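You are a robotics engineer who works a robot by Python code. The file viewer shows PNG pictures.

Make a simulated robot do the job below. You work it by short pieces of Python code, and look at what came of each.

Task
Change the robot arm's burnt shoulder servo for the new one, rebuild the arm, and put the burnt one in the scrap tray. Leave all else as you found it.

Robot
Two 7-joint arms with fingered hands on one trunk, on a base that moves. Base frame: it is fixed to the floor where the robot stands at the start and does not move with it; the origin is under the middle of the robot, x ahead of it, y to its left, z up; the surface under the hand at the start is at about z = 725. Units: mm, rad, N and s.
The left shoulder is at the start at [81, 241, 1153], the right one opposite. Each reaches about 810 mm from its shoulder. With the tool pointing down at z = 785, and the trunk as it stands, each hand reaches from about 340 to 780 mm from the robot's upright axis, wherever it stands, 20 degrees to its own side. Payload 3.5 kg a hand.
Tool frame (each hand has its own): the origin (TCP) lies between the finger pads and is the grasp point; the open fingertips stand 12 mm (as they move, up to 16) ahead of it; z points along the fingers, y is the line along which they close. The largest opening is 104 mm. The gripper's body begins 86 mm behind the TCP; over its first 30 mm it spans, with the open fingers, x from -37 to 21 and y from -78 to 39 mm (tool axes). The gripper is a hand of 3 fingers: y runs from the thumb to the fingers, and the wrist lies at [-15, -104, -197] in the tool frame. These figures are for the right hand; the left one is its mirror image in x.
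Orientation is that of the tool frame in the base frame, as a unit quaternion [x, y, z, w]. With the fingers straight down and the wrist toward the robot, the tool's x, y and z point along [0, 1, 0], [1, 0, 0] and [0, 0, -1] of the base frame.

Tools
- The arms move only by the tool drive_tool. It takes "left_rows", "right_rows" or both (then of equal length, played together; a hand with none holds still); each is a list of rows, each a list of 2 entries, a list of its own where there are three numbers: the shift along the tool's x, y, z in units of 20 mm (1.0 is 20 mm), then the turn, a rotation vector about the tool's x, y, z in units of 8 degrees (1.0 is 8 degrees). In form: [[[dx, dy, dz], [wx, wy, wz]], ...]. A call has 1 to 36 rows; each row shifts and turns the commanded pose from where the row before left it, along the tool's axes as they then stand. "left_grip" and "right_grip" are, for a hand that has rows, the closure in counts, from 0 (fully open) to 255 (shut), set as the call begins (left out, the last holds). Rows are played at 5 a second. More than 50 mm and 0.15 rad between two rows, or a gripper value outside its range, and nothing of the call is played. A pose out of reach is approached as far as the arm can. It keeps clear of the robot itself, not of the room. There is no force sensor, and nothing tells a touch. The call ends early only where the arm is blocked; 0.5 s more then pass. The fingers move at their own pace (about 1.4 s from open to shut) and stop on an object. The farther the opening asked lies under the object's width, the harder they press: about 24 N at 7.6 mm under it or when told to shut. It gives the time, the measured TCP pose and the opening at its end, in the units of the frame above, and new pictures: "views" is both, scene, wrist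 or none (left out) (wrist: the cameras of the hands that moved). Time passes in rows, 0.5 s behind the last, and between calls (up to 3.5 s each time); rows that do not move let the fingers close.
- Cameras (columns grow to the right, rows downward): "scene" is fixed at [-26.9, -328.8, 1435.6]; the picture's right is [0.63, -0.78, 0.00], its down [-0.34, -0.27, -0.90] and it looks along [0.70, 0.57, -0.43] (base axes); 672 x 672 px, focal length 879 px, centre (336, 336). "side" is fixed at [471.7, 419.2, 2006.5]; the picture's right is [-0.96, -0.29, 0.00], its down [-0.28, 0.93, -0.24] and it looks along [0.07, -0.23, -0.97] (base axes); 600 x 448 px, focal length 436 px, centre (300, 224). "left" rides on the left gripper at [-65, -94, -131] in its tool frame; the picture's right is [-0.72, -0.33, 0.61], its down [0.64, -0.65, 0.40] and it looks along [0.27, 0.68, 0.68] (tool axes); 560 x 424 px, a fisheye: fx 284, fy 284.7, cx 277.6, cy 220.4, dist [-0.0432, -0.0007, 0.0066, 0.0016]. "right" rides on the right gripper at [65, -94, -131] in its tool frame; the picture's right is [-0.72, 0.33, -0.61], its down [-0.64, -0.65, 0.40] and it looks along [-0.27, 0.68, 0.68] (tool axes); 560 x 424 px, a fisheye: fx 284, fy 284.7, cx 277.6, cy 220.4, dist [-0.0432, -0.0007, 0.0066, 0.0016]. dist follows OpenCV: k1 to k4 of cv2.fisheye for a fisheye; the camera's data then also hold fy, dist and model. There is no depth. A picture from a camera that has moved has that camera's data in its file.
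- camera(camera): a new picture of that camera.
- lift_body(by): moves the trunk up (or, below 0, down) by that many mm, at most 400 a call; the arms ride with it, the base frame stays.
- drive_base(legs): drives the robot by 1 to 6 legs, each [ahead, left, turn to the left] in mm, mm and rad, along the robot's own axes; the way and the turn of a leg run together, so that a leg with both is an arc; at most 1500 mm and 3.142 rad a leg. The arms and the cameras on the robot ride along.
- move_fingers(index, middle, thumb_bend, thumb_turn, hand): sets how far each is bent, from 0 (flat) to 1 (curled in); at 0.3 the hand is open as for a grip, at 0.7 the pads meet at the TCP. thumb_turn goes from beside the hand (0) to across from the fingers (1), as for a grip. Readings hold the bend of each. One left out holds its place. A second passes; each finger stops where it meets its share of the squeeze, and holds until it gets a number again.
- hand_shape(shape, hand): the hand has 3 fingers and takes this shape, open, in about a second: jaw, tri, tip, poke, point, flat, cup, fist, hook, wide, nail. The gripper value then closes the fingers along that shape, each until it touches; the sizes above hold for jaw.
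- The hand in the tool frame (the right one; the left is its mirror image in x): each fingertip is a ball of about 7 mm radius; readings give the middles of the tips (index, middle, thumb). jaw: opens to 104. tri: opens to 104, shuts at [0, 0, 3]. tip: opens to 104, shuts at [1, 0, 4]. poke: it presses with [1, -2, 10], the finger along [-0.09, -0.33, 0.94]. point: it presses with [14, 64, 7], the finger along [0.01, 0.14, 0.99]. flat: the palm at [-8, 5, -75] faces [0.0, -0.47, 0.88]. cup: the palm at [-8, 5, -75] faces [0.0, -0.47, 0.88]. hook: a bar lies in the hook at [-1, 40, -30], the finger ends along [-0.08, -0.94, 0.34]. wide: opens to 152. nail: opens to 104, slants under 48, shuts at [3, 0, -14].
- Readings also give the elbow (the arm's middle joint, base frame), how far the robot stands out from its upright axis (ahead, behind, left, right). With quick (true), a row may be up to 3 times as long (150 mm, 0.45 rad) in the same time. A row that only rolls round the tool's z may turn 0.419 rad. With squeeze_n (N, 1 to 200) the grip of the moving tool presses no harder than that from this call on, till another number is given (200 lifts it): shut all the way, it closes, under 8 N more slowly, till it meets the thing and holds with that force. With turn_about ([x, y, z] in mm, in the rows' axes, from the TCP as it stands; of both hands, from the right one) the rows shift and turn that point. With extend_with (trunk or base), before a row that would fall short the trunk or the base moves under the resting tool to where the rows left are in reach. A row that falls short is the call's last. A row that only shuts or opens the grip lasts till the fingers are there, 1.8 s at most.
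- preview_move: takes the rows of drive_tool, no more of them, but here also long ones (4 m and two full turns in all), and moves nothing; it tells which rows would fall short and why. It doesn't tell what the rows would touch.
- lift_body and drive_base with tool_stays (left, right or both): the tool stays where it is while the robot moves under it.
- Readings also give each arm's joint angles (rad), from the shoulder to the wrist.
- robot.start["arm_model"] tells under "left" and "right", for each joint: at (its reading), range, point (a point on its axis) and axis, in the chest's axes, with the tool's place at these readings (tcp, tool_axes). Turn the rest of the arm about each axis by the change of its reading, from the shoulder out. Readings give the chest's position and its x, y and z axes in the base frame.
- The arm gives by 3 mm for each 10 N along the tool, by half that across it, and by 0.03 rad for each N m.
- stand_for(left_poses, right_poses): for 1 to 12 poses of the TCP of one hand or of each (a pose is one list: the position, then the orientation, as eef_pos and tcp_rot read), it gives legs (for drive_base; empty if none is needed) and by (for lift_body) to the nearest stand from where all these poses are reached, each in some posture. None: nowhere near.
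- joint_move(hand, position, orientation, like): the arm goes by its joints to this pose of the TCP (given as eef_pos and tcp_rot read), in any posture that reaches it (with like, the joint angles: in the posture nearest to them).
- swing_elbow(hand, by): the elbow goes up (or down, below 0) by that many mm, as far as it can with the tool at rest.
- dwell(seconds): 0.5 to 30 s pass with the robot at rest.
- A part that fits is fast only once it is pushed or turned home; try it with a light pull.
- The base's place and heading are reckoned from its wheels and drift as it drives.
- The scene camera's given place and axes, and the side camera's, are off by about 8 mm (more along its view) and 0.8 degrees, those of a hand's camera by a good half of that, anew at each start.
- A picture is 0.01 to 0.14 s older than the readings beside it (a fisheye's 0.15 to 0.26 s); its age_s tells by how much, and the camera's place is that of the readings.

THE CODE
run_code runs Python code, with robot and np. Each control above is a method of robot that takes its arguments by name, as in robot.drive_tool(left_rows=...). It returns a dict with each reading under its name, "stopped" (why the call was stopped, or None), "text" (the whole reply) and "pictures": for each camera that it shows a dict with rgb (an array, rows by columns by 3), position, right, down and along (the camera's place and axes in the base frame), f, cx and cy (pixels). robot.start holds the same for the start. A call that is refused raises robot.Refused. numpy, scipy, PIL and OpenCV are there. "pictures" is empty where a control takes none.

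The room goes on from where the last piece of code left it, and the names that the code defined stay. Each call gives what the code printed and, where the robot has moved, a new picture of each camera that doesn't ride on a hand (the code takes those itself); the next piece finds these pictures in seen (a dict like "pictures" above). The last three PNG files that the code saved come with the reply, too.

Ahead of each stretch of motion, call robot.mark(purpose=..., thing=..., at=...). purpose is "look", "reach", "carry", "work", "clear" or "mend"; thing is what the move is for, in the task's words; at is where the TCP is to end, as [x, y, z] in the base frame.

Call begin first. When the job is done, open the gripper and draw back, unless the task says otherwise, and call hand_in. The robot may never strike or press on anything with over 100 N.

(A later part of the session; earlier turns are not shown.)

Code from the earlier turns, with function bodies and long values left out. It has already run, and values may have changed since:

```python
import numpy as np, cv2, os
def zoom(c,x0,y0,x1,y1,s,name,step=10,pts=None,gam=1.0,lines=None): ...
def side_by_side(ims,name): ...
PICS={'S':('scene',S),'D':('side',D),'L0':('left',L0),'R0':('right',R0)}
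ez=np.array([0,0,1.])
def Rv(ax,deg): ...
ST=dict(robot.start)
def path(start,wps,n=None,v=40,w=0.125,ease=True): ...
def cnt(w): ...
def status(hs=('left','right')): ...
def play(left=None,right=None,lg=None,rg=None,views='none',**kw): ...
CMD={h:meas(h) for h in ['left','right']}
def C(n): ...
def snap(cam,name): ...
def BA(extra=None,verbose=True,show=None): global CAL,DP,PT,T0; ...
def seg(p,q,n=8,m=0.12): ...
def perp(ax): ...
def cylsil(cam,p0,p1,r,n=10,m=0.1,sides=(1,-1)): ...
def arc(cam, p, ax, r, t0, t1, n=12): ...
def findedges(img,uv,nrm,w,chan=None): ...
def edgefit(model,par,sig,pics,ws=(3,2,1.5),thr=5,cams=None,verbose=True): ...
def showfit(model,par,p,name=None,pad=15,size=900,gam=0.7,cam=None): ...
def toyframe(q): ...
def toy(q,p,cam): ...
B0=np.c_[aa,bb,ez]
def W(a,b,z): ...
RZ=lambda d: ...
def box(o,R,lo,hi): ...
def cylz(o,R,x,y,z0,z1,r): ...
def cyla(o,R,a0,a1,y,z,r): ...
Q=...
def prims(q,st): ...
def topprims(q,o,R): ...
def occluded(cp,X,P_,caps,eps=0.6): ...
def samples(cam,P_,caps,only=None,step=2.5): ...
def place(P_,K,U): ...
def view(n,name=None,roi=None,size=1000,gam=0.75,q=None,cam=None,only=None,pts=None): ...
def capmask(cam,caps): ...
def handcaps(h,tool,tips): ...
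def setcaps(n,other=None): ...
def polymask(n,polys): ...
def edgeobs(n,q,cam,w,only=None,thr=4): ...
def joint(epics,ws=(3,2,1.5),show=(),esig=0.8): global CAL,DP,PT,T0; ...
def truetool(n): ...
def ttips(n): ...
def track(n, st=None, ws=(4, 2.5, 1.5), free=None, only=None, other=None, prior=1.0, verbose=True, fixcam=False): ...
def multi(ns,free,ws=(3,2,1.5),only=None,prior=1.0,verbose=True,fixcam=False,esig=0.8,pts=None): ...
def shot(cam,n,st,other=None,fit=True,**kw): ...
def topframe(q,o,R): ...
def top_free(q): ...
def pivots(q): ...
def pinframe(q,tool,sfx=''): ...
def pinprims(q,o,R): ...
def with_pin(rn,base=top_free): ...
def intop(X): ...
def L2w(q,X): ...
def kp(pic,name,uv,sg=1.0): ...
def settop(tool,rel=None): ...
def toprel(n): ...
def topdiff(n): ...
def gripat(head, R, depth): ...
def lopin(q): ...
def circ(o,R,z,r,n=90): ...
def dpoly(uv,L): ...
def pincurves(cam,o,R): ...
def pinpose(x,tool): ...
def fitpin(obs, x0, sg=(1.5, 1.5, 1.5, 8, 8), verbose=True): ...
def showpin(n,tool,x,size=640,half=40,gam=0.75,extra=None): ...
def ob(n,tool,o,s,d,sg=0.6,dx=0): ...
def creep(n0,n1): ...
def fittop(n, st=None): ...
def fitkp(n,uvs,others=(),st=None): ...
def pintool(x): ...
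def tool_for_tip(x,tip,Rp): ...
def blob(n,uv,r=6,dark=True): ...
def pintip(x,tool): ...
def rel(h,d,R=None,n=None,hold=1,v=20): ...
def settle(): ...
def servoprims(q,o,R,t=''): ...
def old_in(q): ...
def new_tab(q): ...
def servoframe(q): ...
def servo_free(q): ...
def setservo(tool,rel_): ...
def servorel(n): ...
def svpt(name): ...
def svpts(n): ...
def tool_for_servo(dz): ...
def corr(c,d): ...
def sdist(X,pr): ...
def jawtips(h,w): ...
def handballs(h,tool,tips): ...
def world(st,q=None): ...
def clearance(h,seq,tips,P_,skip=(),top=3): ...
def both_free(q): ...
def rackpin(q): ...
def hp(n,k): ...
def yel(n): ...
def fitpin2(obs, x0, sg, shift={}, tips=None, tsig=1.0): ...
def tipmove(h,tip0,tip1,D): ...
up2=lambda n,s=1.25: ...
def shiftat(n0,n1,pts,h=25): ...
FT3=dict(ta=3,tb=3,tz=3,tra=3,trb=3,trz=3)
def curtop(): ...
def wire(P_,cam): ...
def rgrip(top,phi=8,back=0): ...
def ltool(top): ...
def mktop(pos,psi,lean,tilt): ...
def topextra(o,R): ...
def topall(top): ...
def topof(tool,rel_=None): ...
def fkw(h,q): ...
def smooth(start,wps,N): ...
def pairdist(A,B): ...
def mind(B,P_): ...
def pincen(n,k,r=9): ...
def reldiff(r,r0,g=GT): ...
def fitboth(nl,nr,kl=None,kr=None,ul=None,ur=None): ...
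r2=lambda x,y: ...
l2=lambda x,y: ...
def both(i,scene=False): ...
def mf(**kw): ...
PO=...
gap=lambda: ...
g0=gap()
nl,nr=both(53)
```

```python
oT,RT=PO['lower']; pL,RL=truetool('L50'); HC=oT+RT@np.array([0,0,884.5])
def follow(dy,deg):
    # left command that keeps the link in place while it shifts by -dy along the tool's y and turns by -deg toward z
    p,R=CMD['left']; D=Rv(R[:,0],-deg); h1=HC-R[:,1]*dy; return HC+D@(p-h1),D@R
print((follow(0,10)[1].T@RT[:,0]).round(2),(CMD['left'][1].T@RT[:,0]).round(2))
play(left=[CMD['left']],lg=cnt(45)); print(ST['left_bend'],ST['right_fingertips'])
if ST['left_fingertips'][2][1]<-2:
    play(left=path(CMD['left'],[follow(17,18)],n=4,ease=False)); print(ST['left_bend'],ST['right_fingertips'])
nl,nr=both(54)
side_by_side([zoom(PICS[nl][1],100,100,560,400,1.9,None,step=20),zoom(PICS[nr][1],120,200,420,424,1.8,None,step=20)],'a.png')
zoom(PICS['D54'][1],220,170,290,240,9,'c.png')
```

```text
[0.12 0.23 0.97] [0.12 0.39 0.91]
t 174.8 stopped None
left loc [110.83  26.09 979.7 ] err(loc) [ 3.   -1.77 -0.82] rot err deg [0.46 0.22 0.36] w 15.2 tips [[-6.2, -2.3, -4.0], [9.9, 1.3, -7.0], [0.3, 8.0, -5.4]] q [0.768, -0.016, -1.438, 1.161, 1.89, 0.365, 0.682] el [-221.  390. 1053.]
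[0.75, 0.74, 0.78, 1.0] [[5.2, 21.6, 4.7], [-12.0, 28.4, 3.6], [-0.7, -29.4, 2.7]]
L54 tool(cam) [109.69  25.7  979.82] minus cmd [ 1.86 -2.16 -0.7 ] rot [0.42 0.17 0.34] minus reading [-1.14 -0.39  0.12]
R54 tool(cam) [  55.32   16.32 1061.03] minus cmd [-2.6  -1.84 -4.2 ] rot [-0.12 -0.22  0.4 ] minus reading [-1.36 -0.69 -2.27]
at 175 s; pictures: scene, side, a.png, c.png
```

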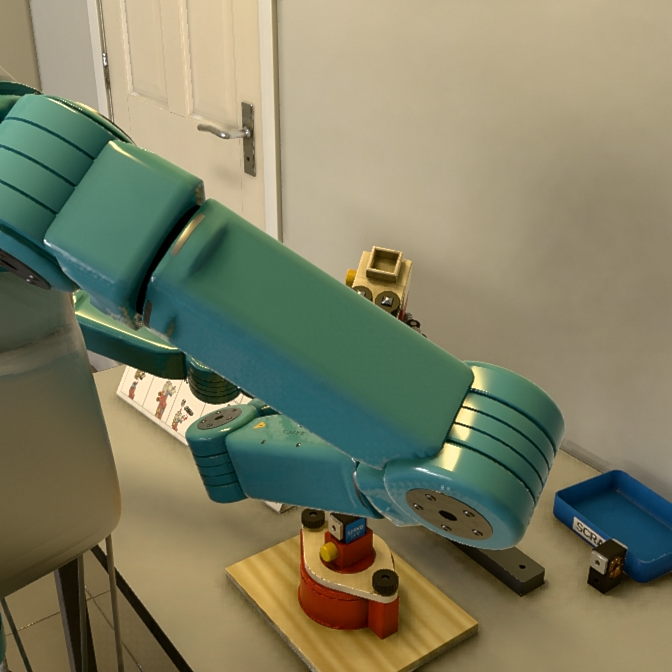

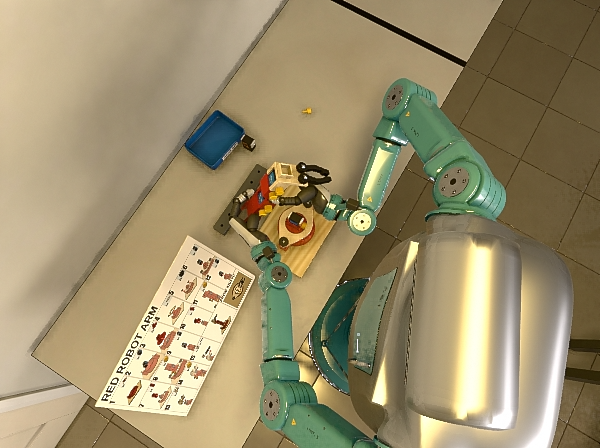

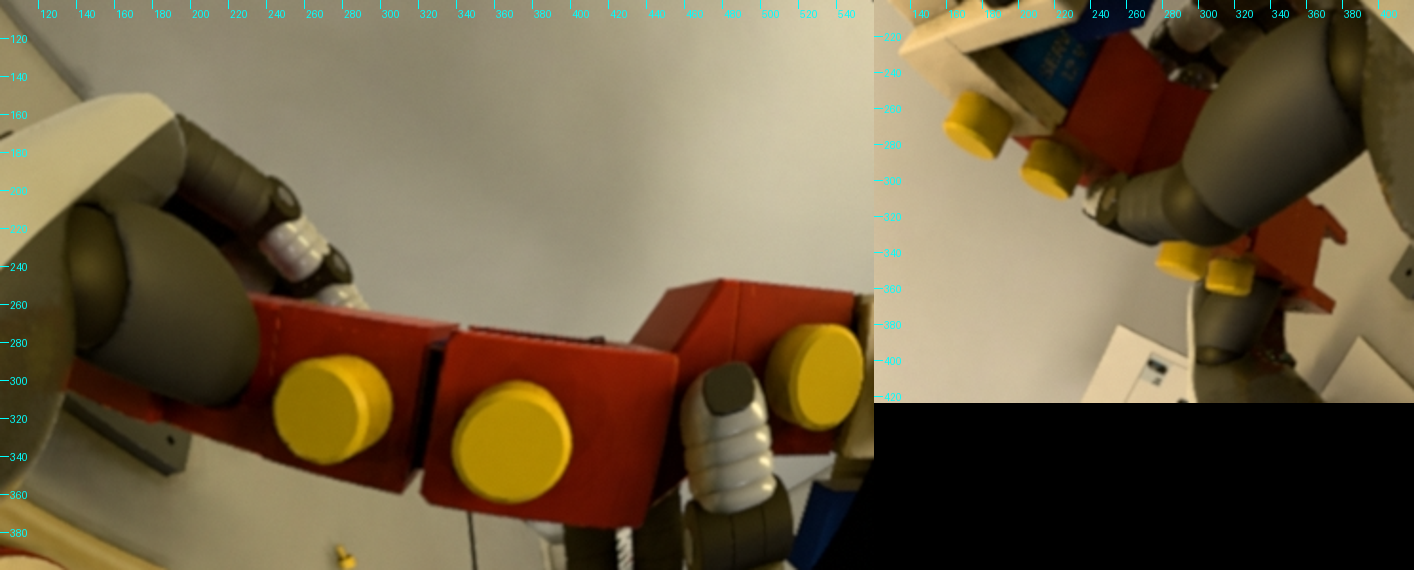

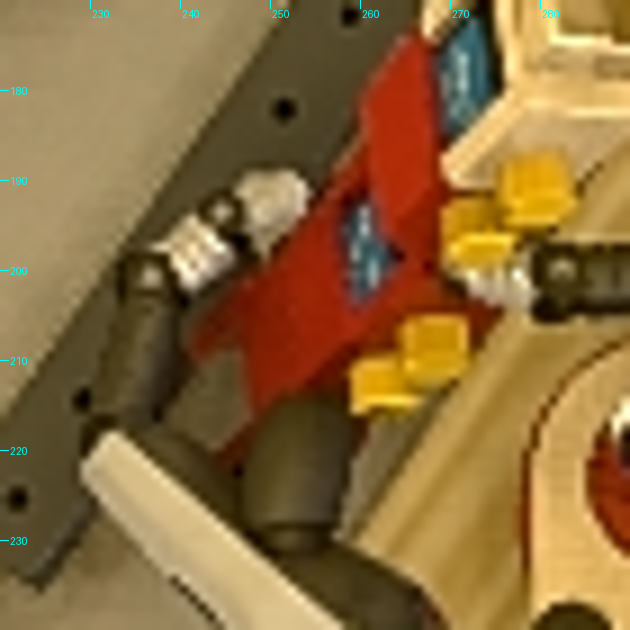

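```python
def tiny(h,k): p,R=CMD[h]; return [(p+ez*0.3*(-1)**k,R)]
free=False
for k,g in enumerate((70,104,104)):
    play(left=tiny('left',k),lg=cnt(g)); print(ST['left_bend'],ST['right_fingertips'])
    if ST['left_fingertips'][2][1]<-3:
        free=True; play(left=path(CMD['left'],[follow(14,17)],n=3,ease=False),lg=cnt(36)); print(ST['left_bend'],ST['right_fingertips']); break
if not free: play(left=tiny('left',1),lg=cnt(22))
nl,nr=both(55)
side_by_side([zoom(PICS[nl][1],100,100,560,424,1.9,None,step=20),zoom(PICS[nr][1],120,150,420,424,1.8,None,step=20)],'a.png')
zoom(PICS['D55'][1],220,160,300,240,9,'c.png')
```

```text
t 179.5 stopped None
left loc [108.53  26.22 975.8 ] err(loc) [ 0.69 -1.64 -5.02] rot err deg [ 1.36 -1.19  0.39] w 73.0 tips [[-5.5, 42.6, 4.0], [11.1, 41.7, 3.8], [9.1, -49.2, -0.7]] q [0.764, -0.016, -1.449, 1.148, 1.841, 0.375, 0.705] el [-221.  391. 1055.]
[0.43, 0.43, 0.38, 1.0] [[6.2, 20.0, 3.2], [-11.5, 21.4, 2.6], [2.5, -27.9, 3.0]]
t 180.7 stopped None
left loc [124.8   44.45 974.1 ] err(loc) [-1.39 -0.37 -0.2 ] rot err deg [-0.48 -0.   -0.42] w 32.4 tips [[-6.0, 9.9, -0.1], [10.6, 18.3, 1.1], [0.1, -18.3, 1.2]] q [0.75, -0.056, -1.477, 1.208, 2.234, 0.695, 0.358] el [-224.  374. 1055.]
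[0.71, 0.63, 0.59, 1.0] [[5.9, 16.3, 3.6], [-11.1, 19.4, 3.0], [-1.4, -16.8, 0.7]]
L55 tool(cam) [124.14  44.73 974.  ] minus cmd [-2.05 -0.08 -0.31] rot [-0.59 -0.05 -0.55] minus reading [-0.65  0.28 -0.1 ]
R55 tool(cam) [  57.83   16.52 1064.41] minus cmd [-0.1  -1.64 -0.82] rot [ 0.07 -0.89  0.4 ] minus reading [-0.19 -0.11  0.31]
at 181 s; pictures: scene, side, a.png, c.png
```

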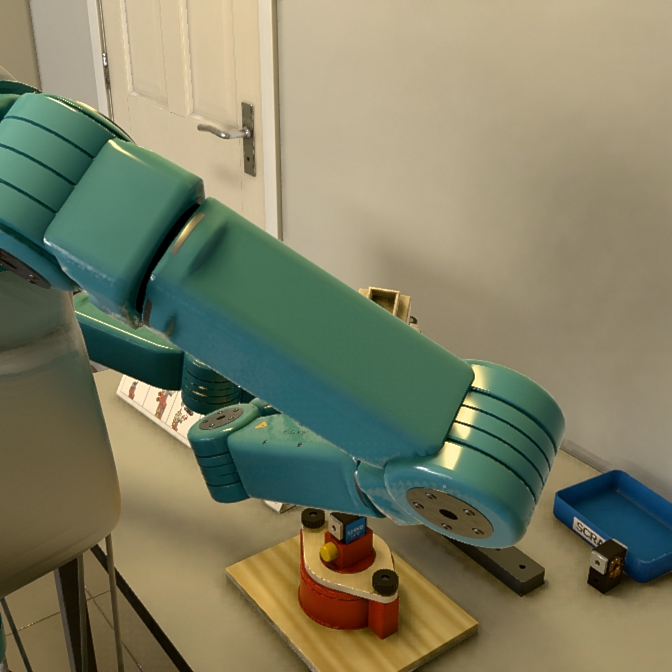

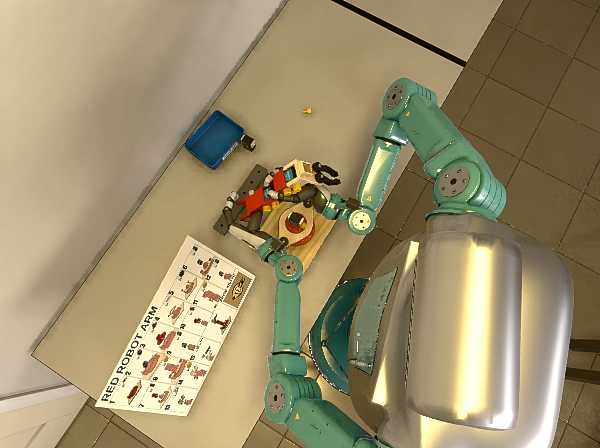

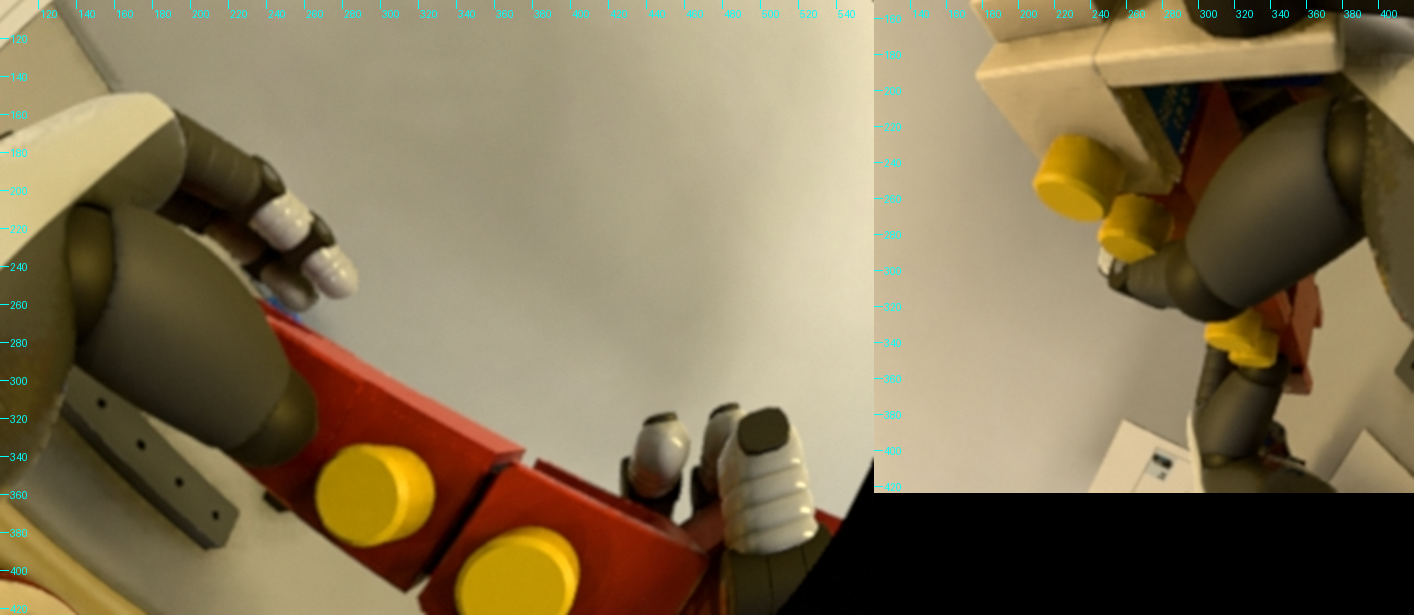

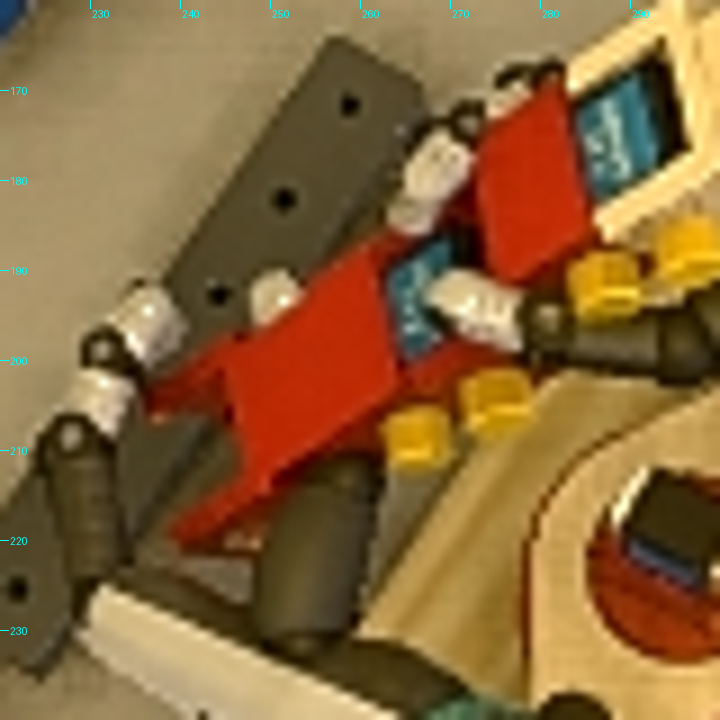

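```python
r3=lambda x,y:(120+(x-874)/1.8,150+y/1.8); d3=lambda x,y:(220+x/9,160+y/9)
Q.update(tra=55,trb=10,trz=-45,ta=90,tb=100,tz=110)
oth=[kp('R55',k,uv,1.5) for k,uv in dict(wupc=r3(1078,178),wloc=r3(1133,229)).items()]+[kp('D55',k,uv,1.0) for k,uv in dict(eloc=d3(417,437),eupc=d3(497,402),wloc=d3(603,285),wupc=d3(690,250)).items()]
fitkp('L55',dict(elo=l2(360,497),eup=l2(515,595),ltR=l2(405,592),c2L=l2(508,465),c2R=l2(418,597)),others=oth)
multi(['L55','R55','D55'],FT3,ws=(4,2.5,1.5))
TP=curtop(); pL,RL=truetool('L55'); pR,RR=truetool('R55')
print('axes',(B0.T@TP[1]).round(2),'up in top',(TP[1].T@ez).round(2))
print('left tips',[intop(t).round(1).tolist() for t in ttips('L55')],'right tips',[intop(t).round(1).tolist() for t in ttips('R55')])
print('hole axis in left tool',(RL.T@TP[1][:,0]).round(2),[(RL.T@(TP[0]+TP[1]@np.array([a_,0,884.5])-pL)).round(1).tolist() for a_ in(-19.7,0,19.7)])
print('right tool in top',(TP[1].T@RR).round(2),intop(pR),'palm',intop(pR+RR@[-8,5,-75]))
side_by_side([view('L55',roi=(100,130,560,424),size=760),view('R55',roi=(140,60,460,424),size=600)],'a.png')
up2('R55',2).save('b.png'); zoom(PICS['D55'][1],220,140,380,260,7,'c.png',lines=wire(topextra(*TP),C('D55')))
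```

```text
kp res [ 3.7  0.4 -1.9  0.9  4.4 -0.  -1.5 -3.6 -4.8  2.6  0.2 -2.  -0.2  1.1  0.2  0.7 -0.3  0.9  0.   1.1 -0.3  0.8]
L55 TCP [125.76  42.96 972.72] -cmd [-0.43 -1.86 -1.58] rot-cmd(loc) [-0.38 -0.19 -0.53] dp [0.67 1.4  2.35] sd [0.44 0.42 0.44] n 195
R55 TCP [  57.63   16.94 1064.82] -cmd [-0.29 -1.22 -0.4 ] rot-cmd(loc) [ 0.33 -0.75  0.46] dp [-0.66  0.   -0.2 ] sd [0.57 0.39 0.42] n 268
{'ta': '101.26±0.27', 'tb': '69.99±0.35', 'tz': '111.49±0.54', 'tra': '46.73±0.10', 'trb': '-14.51±0.11', 'trz': '-46.20±0.17'} median res 0.44 px
axes [[ 0.68  0.54 -0.49]
 [-0.73  0.41 -0.55]
 [-0.09  0.73  0.68]] up in top [-0.09  0.73  0.68]
left tips [[36.4, 24.4, 853.4], [40.4, 13.7, 838.7], [32.8, 5.6, 875.1]] right tips [[15.5, 39.8, 970.6], [16.8, 30.5, 956.0], [-18.1, 34.5, 969.4]]
hole axis in left tool [0.08 0.19 0.98] [[-3.5, -38.9, -48.2], [-2.0, -35.2, -28.9], [-0.4, -31.5, -9.6]]
right tool in top [[ 0.11  0.99 -0.03]
 [ 0.51 -0.03  0.86]
 [ 0.86 -0.11 -0.51]] [ -1.19  34.11 969.16] palm [  5.32 -34.7  999.77]
at 181 s; pictures: a.png, b.png, c.png
```

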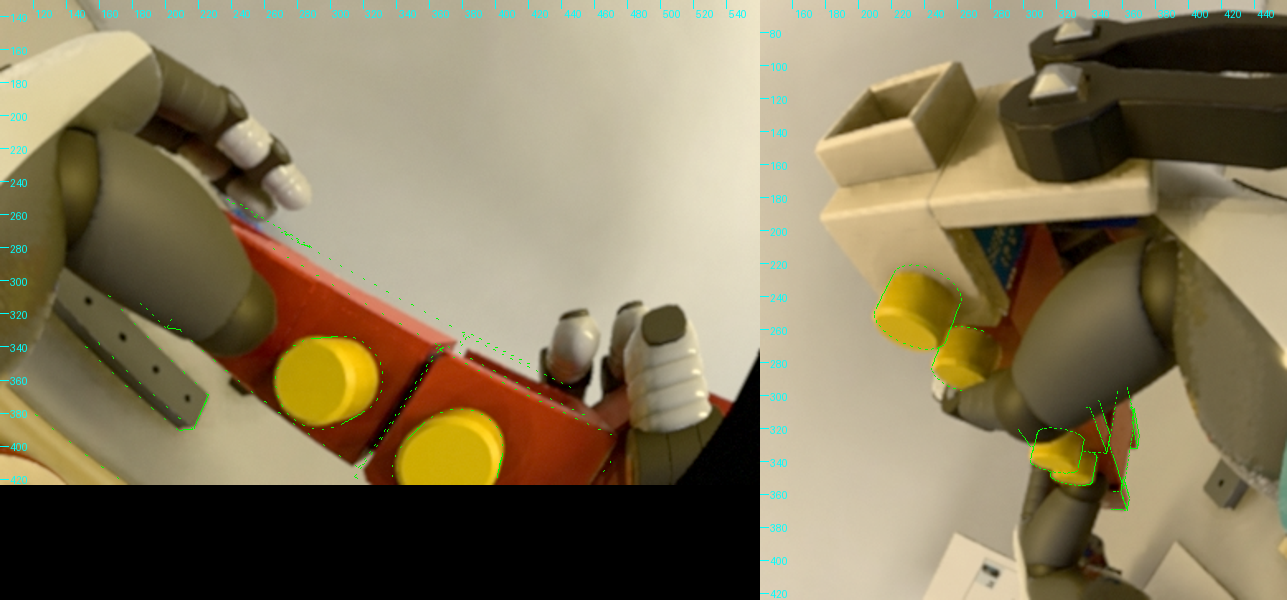

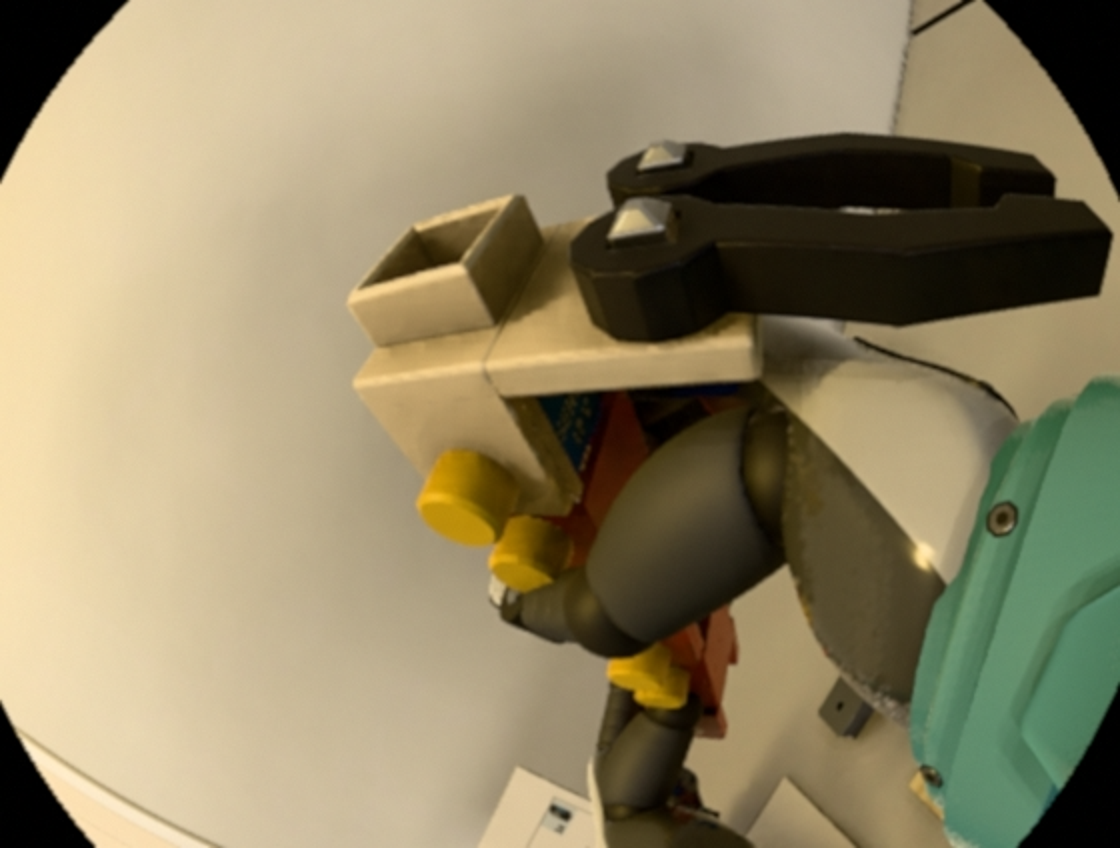

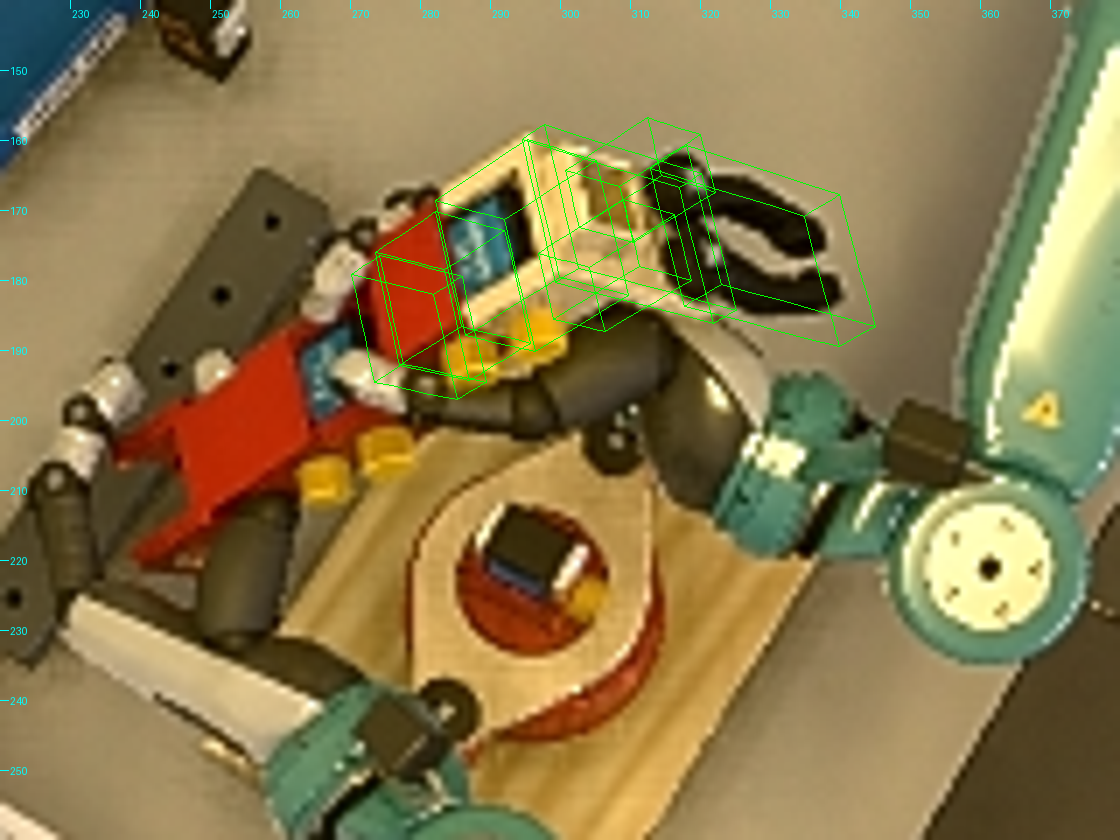

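```python
settle(); w0=ST['right_gripper_width']; print(w0,ST['right_fingertips'],ST['right_bend'],ST['left_fingertips'])
play(right=[CMD['right']],rg=cnt(max(w0-9,8)),squeeze_n=20); print(ST['right_bend'])
mf(index=0.15,middle=0.15)
nl,nr=both(56)
shiftat('R55',nr,[(235,250),(265,278),(325,342)],20); shiftat('L55',nl,[(297,362)],30)
side_by_side([zoom(PICS[nl][1],100,60,560,424,1.7,None,step=20),zoom(PICS[nr][1],140,60,460,424,1.7,None,step=20)],'a.png')
zoom(PICS['D56'][1],205,140,365,260,7,'c.png')
```

```text
22.8 [[5.5, 14.0, 3.3], [-10.7, 16.7, 3.6], [-0.6, -16.9, 2.6]] [0.66, 0.63, 0.61, 1.0] [[-6.8, 25.5, 4.3], [11.2, 25.6, 3.9], [-0.2, -28.6, 3.0]]
t 182.7 stopped None
right loc [  57.05   17.21 1065.2 ] err(loc) [-0.88 -0.95 -0.03] rot err deg [ 0.31 -0.64  0.12] w 20.6 tips [[5.4, 12.7, 3.2], [-11.1, 14.6, 1.7], [-0.3, -15.0, 0.8]] q [0.785, 0.965, -1.803, 2.215, -1.101, -1.684, -2.464] el [-119. -287. 1133.]
[0.67, 0.65, 0.62, 1.0]
{'index': 0.15, 'middle': 0.15} t 184.0 [0.17, 0.17, 0.57, 1.0] [[-7.8, 77.4, -7.3], [10.9, 80.1, -1.6], [0.0, -26.1, 3.0]] w 88.8 | errL [ 1.1  0.3 -1.2] errR [-1.  -0.9 -0. ] [[5.4, 12.7, 3.2], [-10.2, 15.0, 2.6], [-0.3, -15.0, 0.8]]
L56 tool(cam) [126.    47.35 972.42] minus cmd [-0.19  2.54 -1.89] rot [-0.14 -0.    0.21] minus reading [-1.31  2.25 -0.68]
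R56 tool(cam) [  55.81   15.82 1064.03] minus cmd [-2.11 -2.34 -1.2 ] rot [ 0.12 -0.69  0.06] minus reading [-1.11 -1.46 -1.17]
shift R55 -> R56 [(1.1, -4.1, 0.99), (0.5, -0.9, 0.97), (-0.9, -0.3, 0.91)]
shift L55 -> L56 [(1.2, 5.1, 0.97)]
at 184 s; pictures: scene, side, a.png, c.png
```

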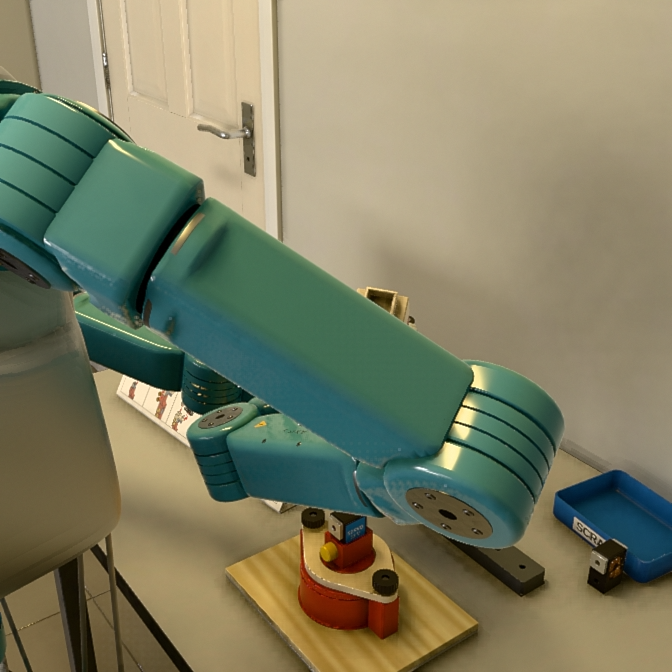

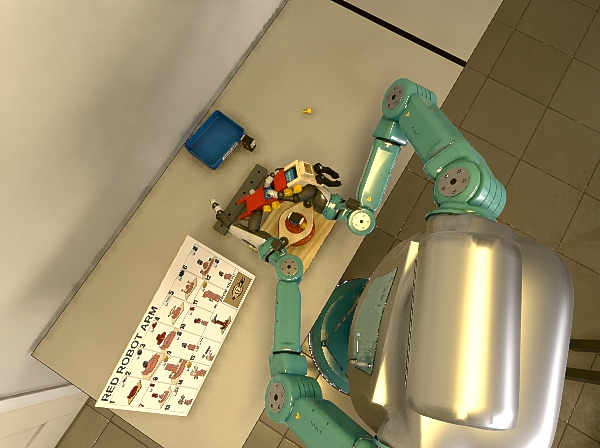

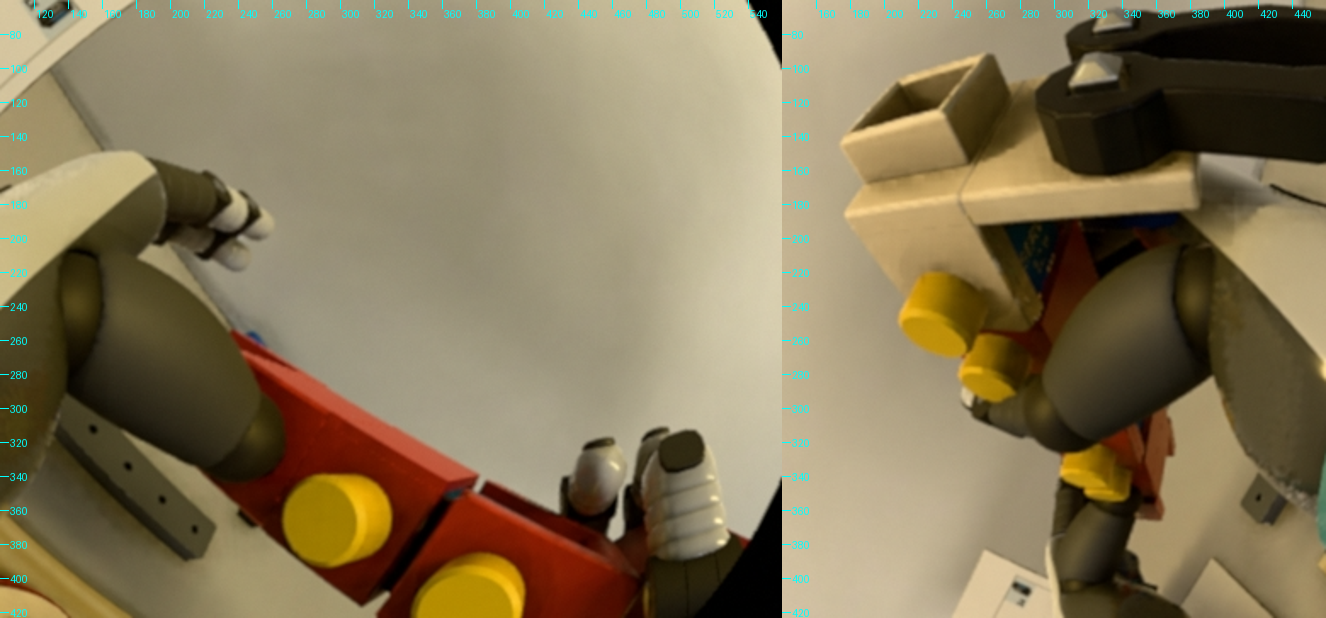

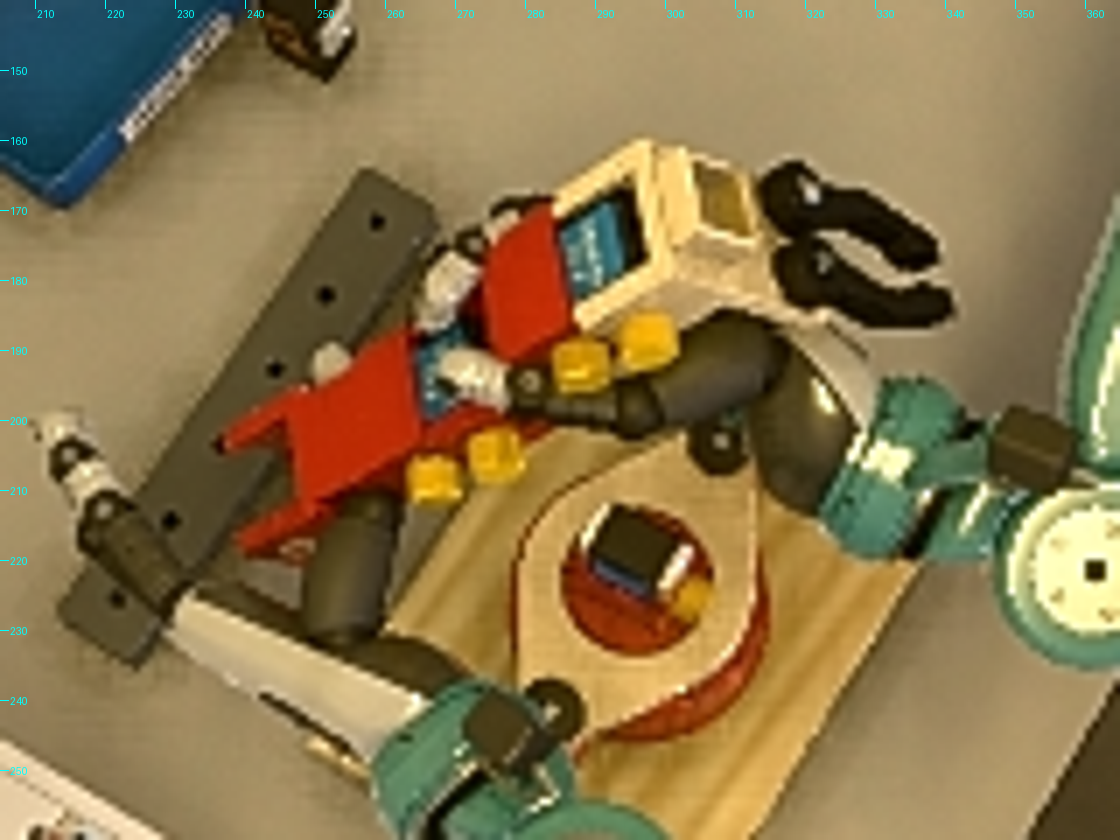

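```python
multi(['L56','R56','D56'],FT3,ws=(5,3,2,1.5),verbose=False); TP=curtop(); pL,RL=truetool('L56'); TOPINR=toprel('R56')
print('left tips',[intop(t).round(1).tolist() for t in ttips('L56')],'hole axis in left tool',(RL.T@TP[1][:,0]).round(2),[(RL.T@(TP[0]+TP[1]@np.array([a_,0,884.5])-pL)).round(1).tolist() for a_ in(-19.7,0,19.7)])
dirn=RL@np.array([0.03,0.21,0.977]); print('pull direction in top',TP[1].T@dirn)
p0,R0_=CMD['left']
play(left=[(p0-dirn*s_,R0_) for s_ in(2.5,6,10,14,17.5,20)]); status(['right'])
nl,nr=both(57)
shiftat('R56',nr,[(235,250),(265,278),(325,342)],20)
side_by_side([zoom(PICS[nl][1],100,60,560,424,1.7,None,step=20),zoom(PICS[nr][1],140,60,460,424,1.7,None,step=20)],'a.png')
zoom(PICS['D57'][1],205,140,365,260,6,'c.png')
```

```text
left tips [[37.9, 60.8, 790.2], [45.9, 45.8, 780.3], [33.6, 5.1, 878.3]] hole axis in left tool [0.11 0.15 0.98] [[-4.1, -41.8, -48.4], [-2.0, -38.9, -29.0], [0.1, -36.0, -9.7]]
pull direction in top [ 0.99  0.1  -0.02]
t 185.6 stopped None
left loc [114.12  55.85 975.2 ] err(loc) [ 2.23 -2.9  -0.28] rot err deg [0.25 0.34 0.71] w 86.9 tips [[-9.6, 78.8, -8.2], [11.1, 83.8, -2.8], [1.7, -21.8, 3.0]] q [0.733, -0.007, -1.475, 1.304, 2.286, 0.745, 0.279] el [-228.  388. 1051.]
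right loc [  55.04   19.38 1063.2 ] err(loc) [-2.88  1.22 -2.03] rot err deg [ 0.68 -0.33  0.53] w 20.7 tips [[5.7, 12.2, 1.5], [-10.7, 13.6, 2.3], [3.9, -15.1, 0.8]] q [0.784, 0.96, -1.805, 2.22, -1.1, -1.681, -2.461] el [-123. -286. 1133.]
L57 tool(cam) [113.44  56.87 975.01] minus cmd [ 1.55 -1.88 -0.47] rot [0.42 0.36 0.75] minus reading [-0.67  1.02 -0.19]
R57 tool(cam) [  54.28   17.9  1064.95] minus cmd [-3.64 -0.25 -0.27] rot [ 0.66 -0.49  0.47] minus reading [-0.76 -1.47  1.75]
shift R56 -> R57 [(-3.0, -11.7, 0.97), (-3.4, -5.6, 0.94), (-5.3, 7.4, 0.84)]
at 186 s; pictures: scene, side, a.png, c.png
```

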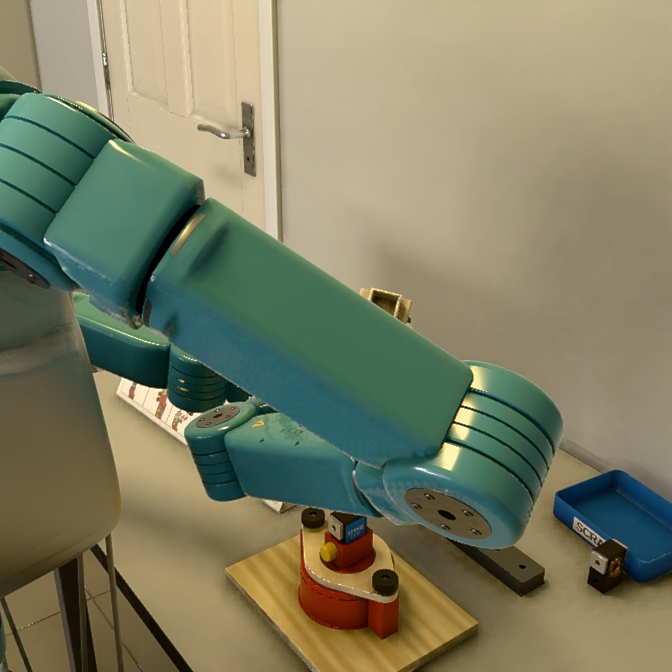

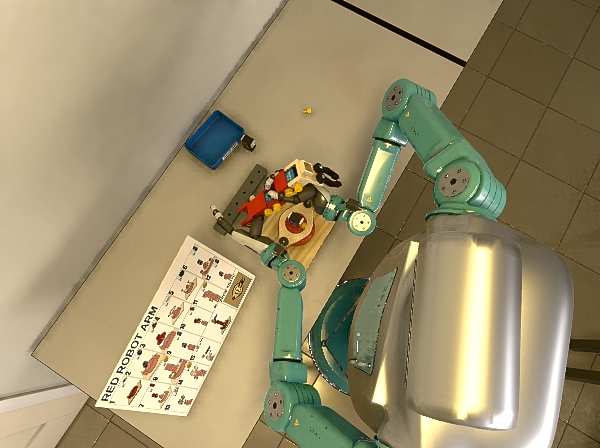

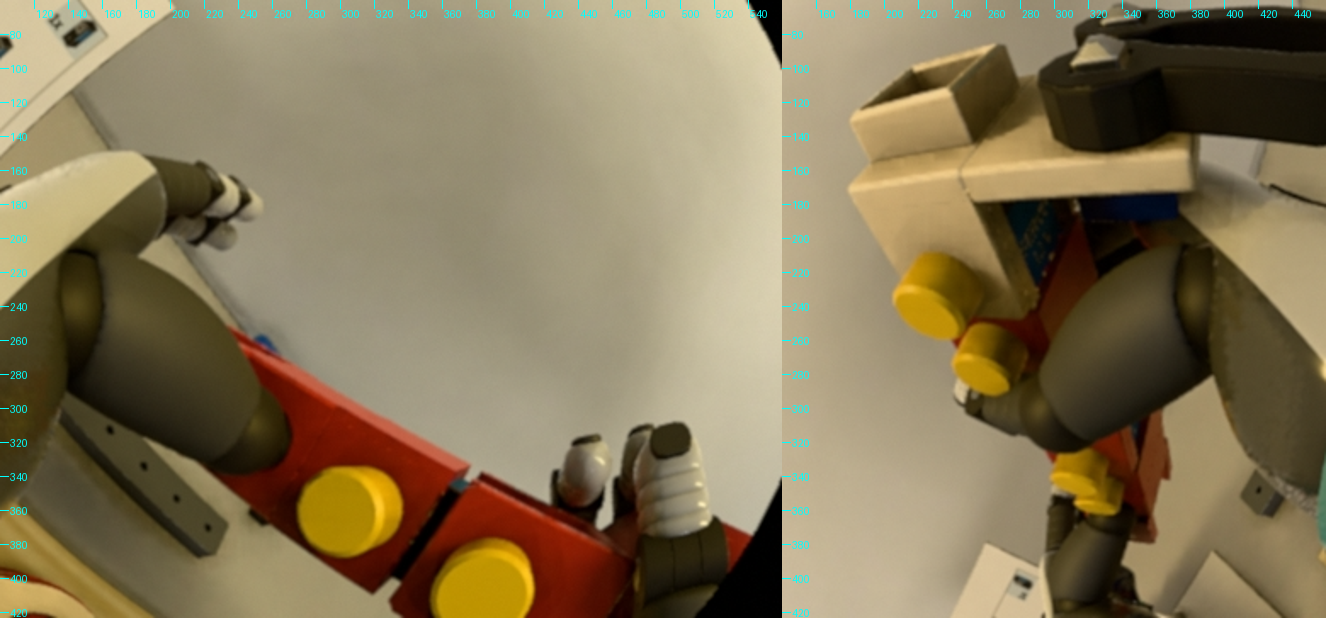

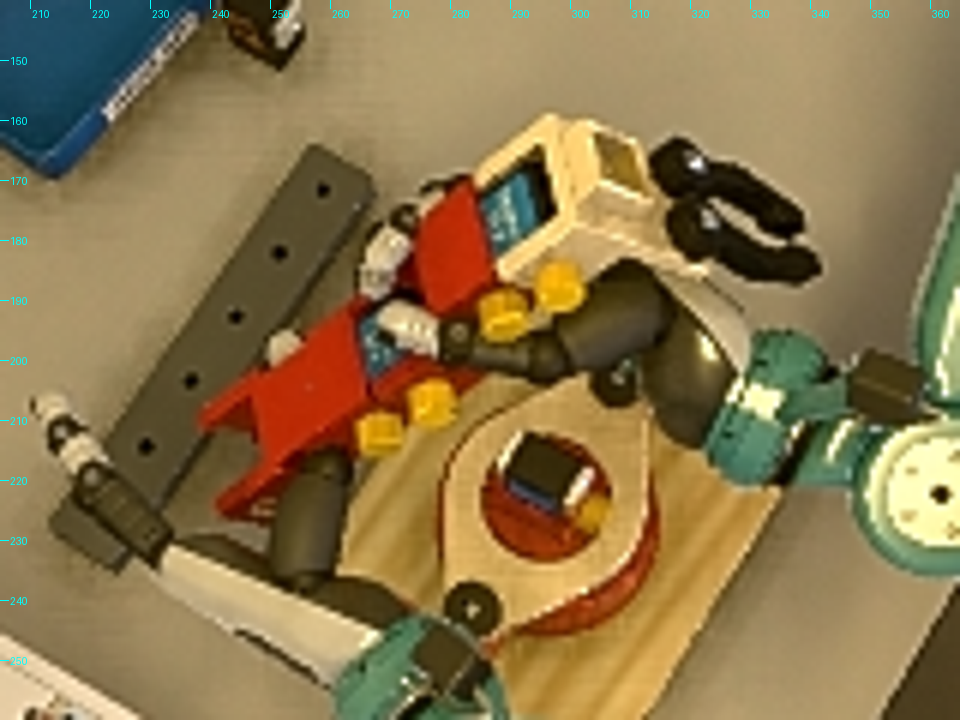

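```python
l4=lambda x,y:(100+x/1.7,60+y/1.7); r4=lambda x,y:(140+(x-782)/1.7,60+y/1.7)
def report(nl,nr):
    TP=curtop(); pL,RL=truetool(nl); reldiff(toprel(nr),TOPINR)
    print('thumb tip in link',intop(ttips(nl)[2]).round(1),'hole axis in left tool',(RL.T@TP[1][:,0]).round(2),[(RL.T@(TP[0]+TP[1]@np.array([a_,0,884.5])-pL)).round(1).tolist() for a_ in(-19.7,0,19.7)]); return TP
fitkp('L57',dict(elo=l4(338,512),eup=l4(477,597),ltR=l4(373,593),c2R=l4(391,605),c2L=l4(462,492)),others=[kp('R57',k,uv,1.5) for k,uv in dict(wupc=r4(937,296),wloc=r4(990,358)).items()])
multi(['L57','R57','D57'],FT3,ws=(4,2.5,1.5),verbose=False); TP=report('L57','R57')
mf(thumb_bend=0.50)
nl,nr=both(58)
shiftat('R57',nr,[(232,238),(262,272),(320,348)],20); shiftat('L57',nl,[(305,360)],30)
side_by_side([view(nl,roi=(100,130,560,424),size=760),view(nr,roi=(140,60,460,424),size=600)],'a.png')
zoom(PICS['D58'][1],205,140,365,260,6,'c.png')
```

```text
kp res [ 4.1  4.1 -1.7  0.   5.1  2.2 -6.6  0.3 -0.5 -6.5  1.4 -0.5 -0.2  1.5]
moved in hand [ 0.8 -0.9  0.4] turned (top axes) [ 0.   4.7 -1.2]
thumb tip in link [ 33.6   5.3 878.6] hole axis in left tool [0.17 0.21 0.96] [[-5.3, -40.4, -47.1], [-2.0, -36.3, -28.1], [1.3, -32.2, -9.1]]
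{'thumb_bend': 0.5} t 186.9 [0.16, 0.15, 0.47, 1.0] [[-9.6, 78.8, -8.2], [11.1, 83.8, -2.8], [1.4, -26.1, 2.1]] w 90.7 | errL [ 4.4 -1.7 -0.4] errR [-2.5  1.4 -0. ] [[4.9, 11.3, 2.9], [-11.2, 12.0, 2.8], [0.9, -15.7, 0.9]]
L58 tool(cam) [115.24  57.41 972.73] minus cmd [ 3.34 -1.34 -2.75] rot [0.88 0.46 1.24] minus reading [-1.06  0.38 -2.37]
R58 tool(cam) [  54.11   18.94 1065.09] minus cmd [-3.81  0.78 -0.14] rot [ 0.76 -0.33  0.36] minus reading [-1.3  -0.63 -0.11]
shift R57 -> R58 [(-1.3, 1.2, 0.99), (0.4, 1.6, 0.98), (1.7, 1.3, 0.97)]
shift L57 -> L58 [(2.1, 7.4, 0.98)]
at 187 s; pictures: scene, side, a.png, c.png
```

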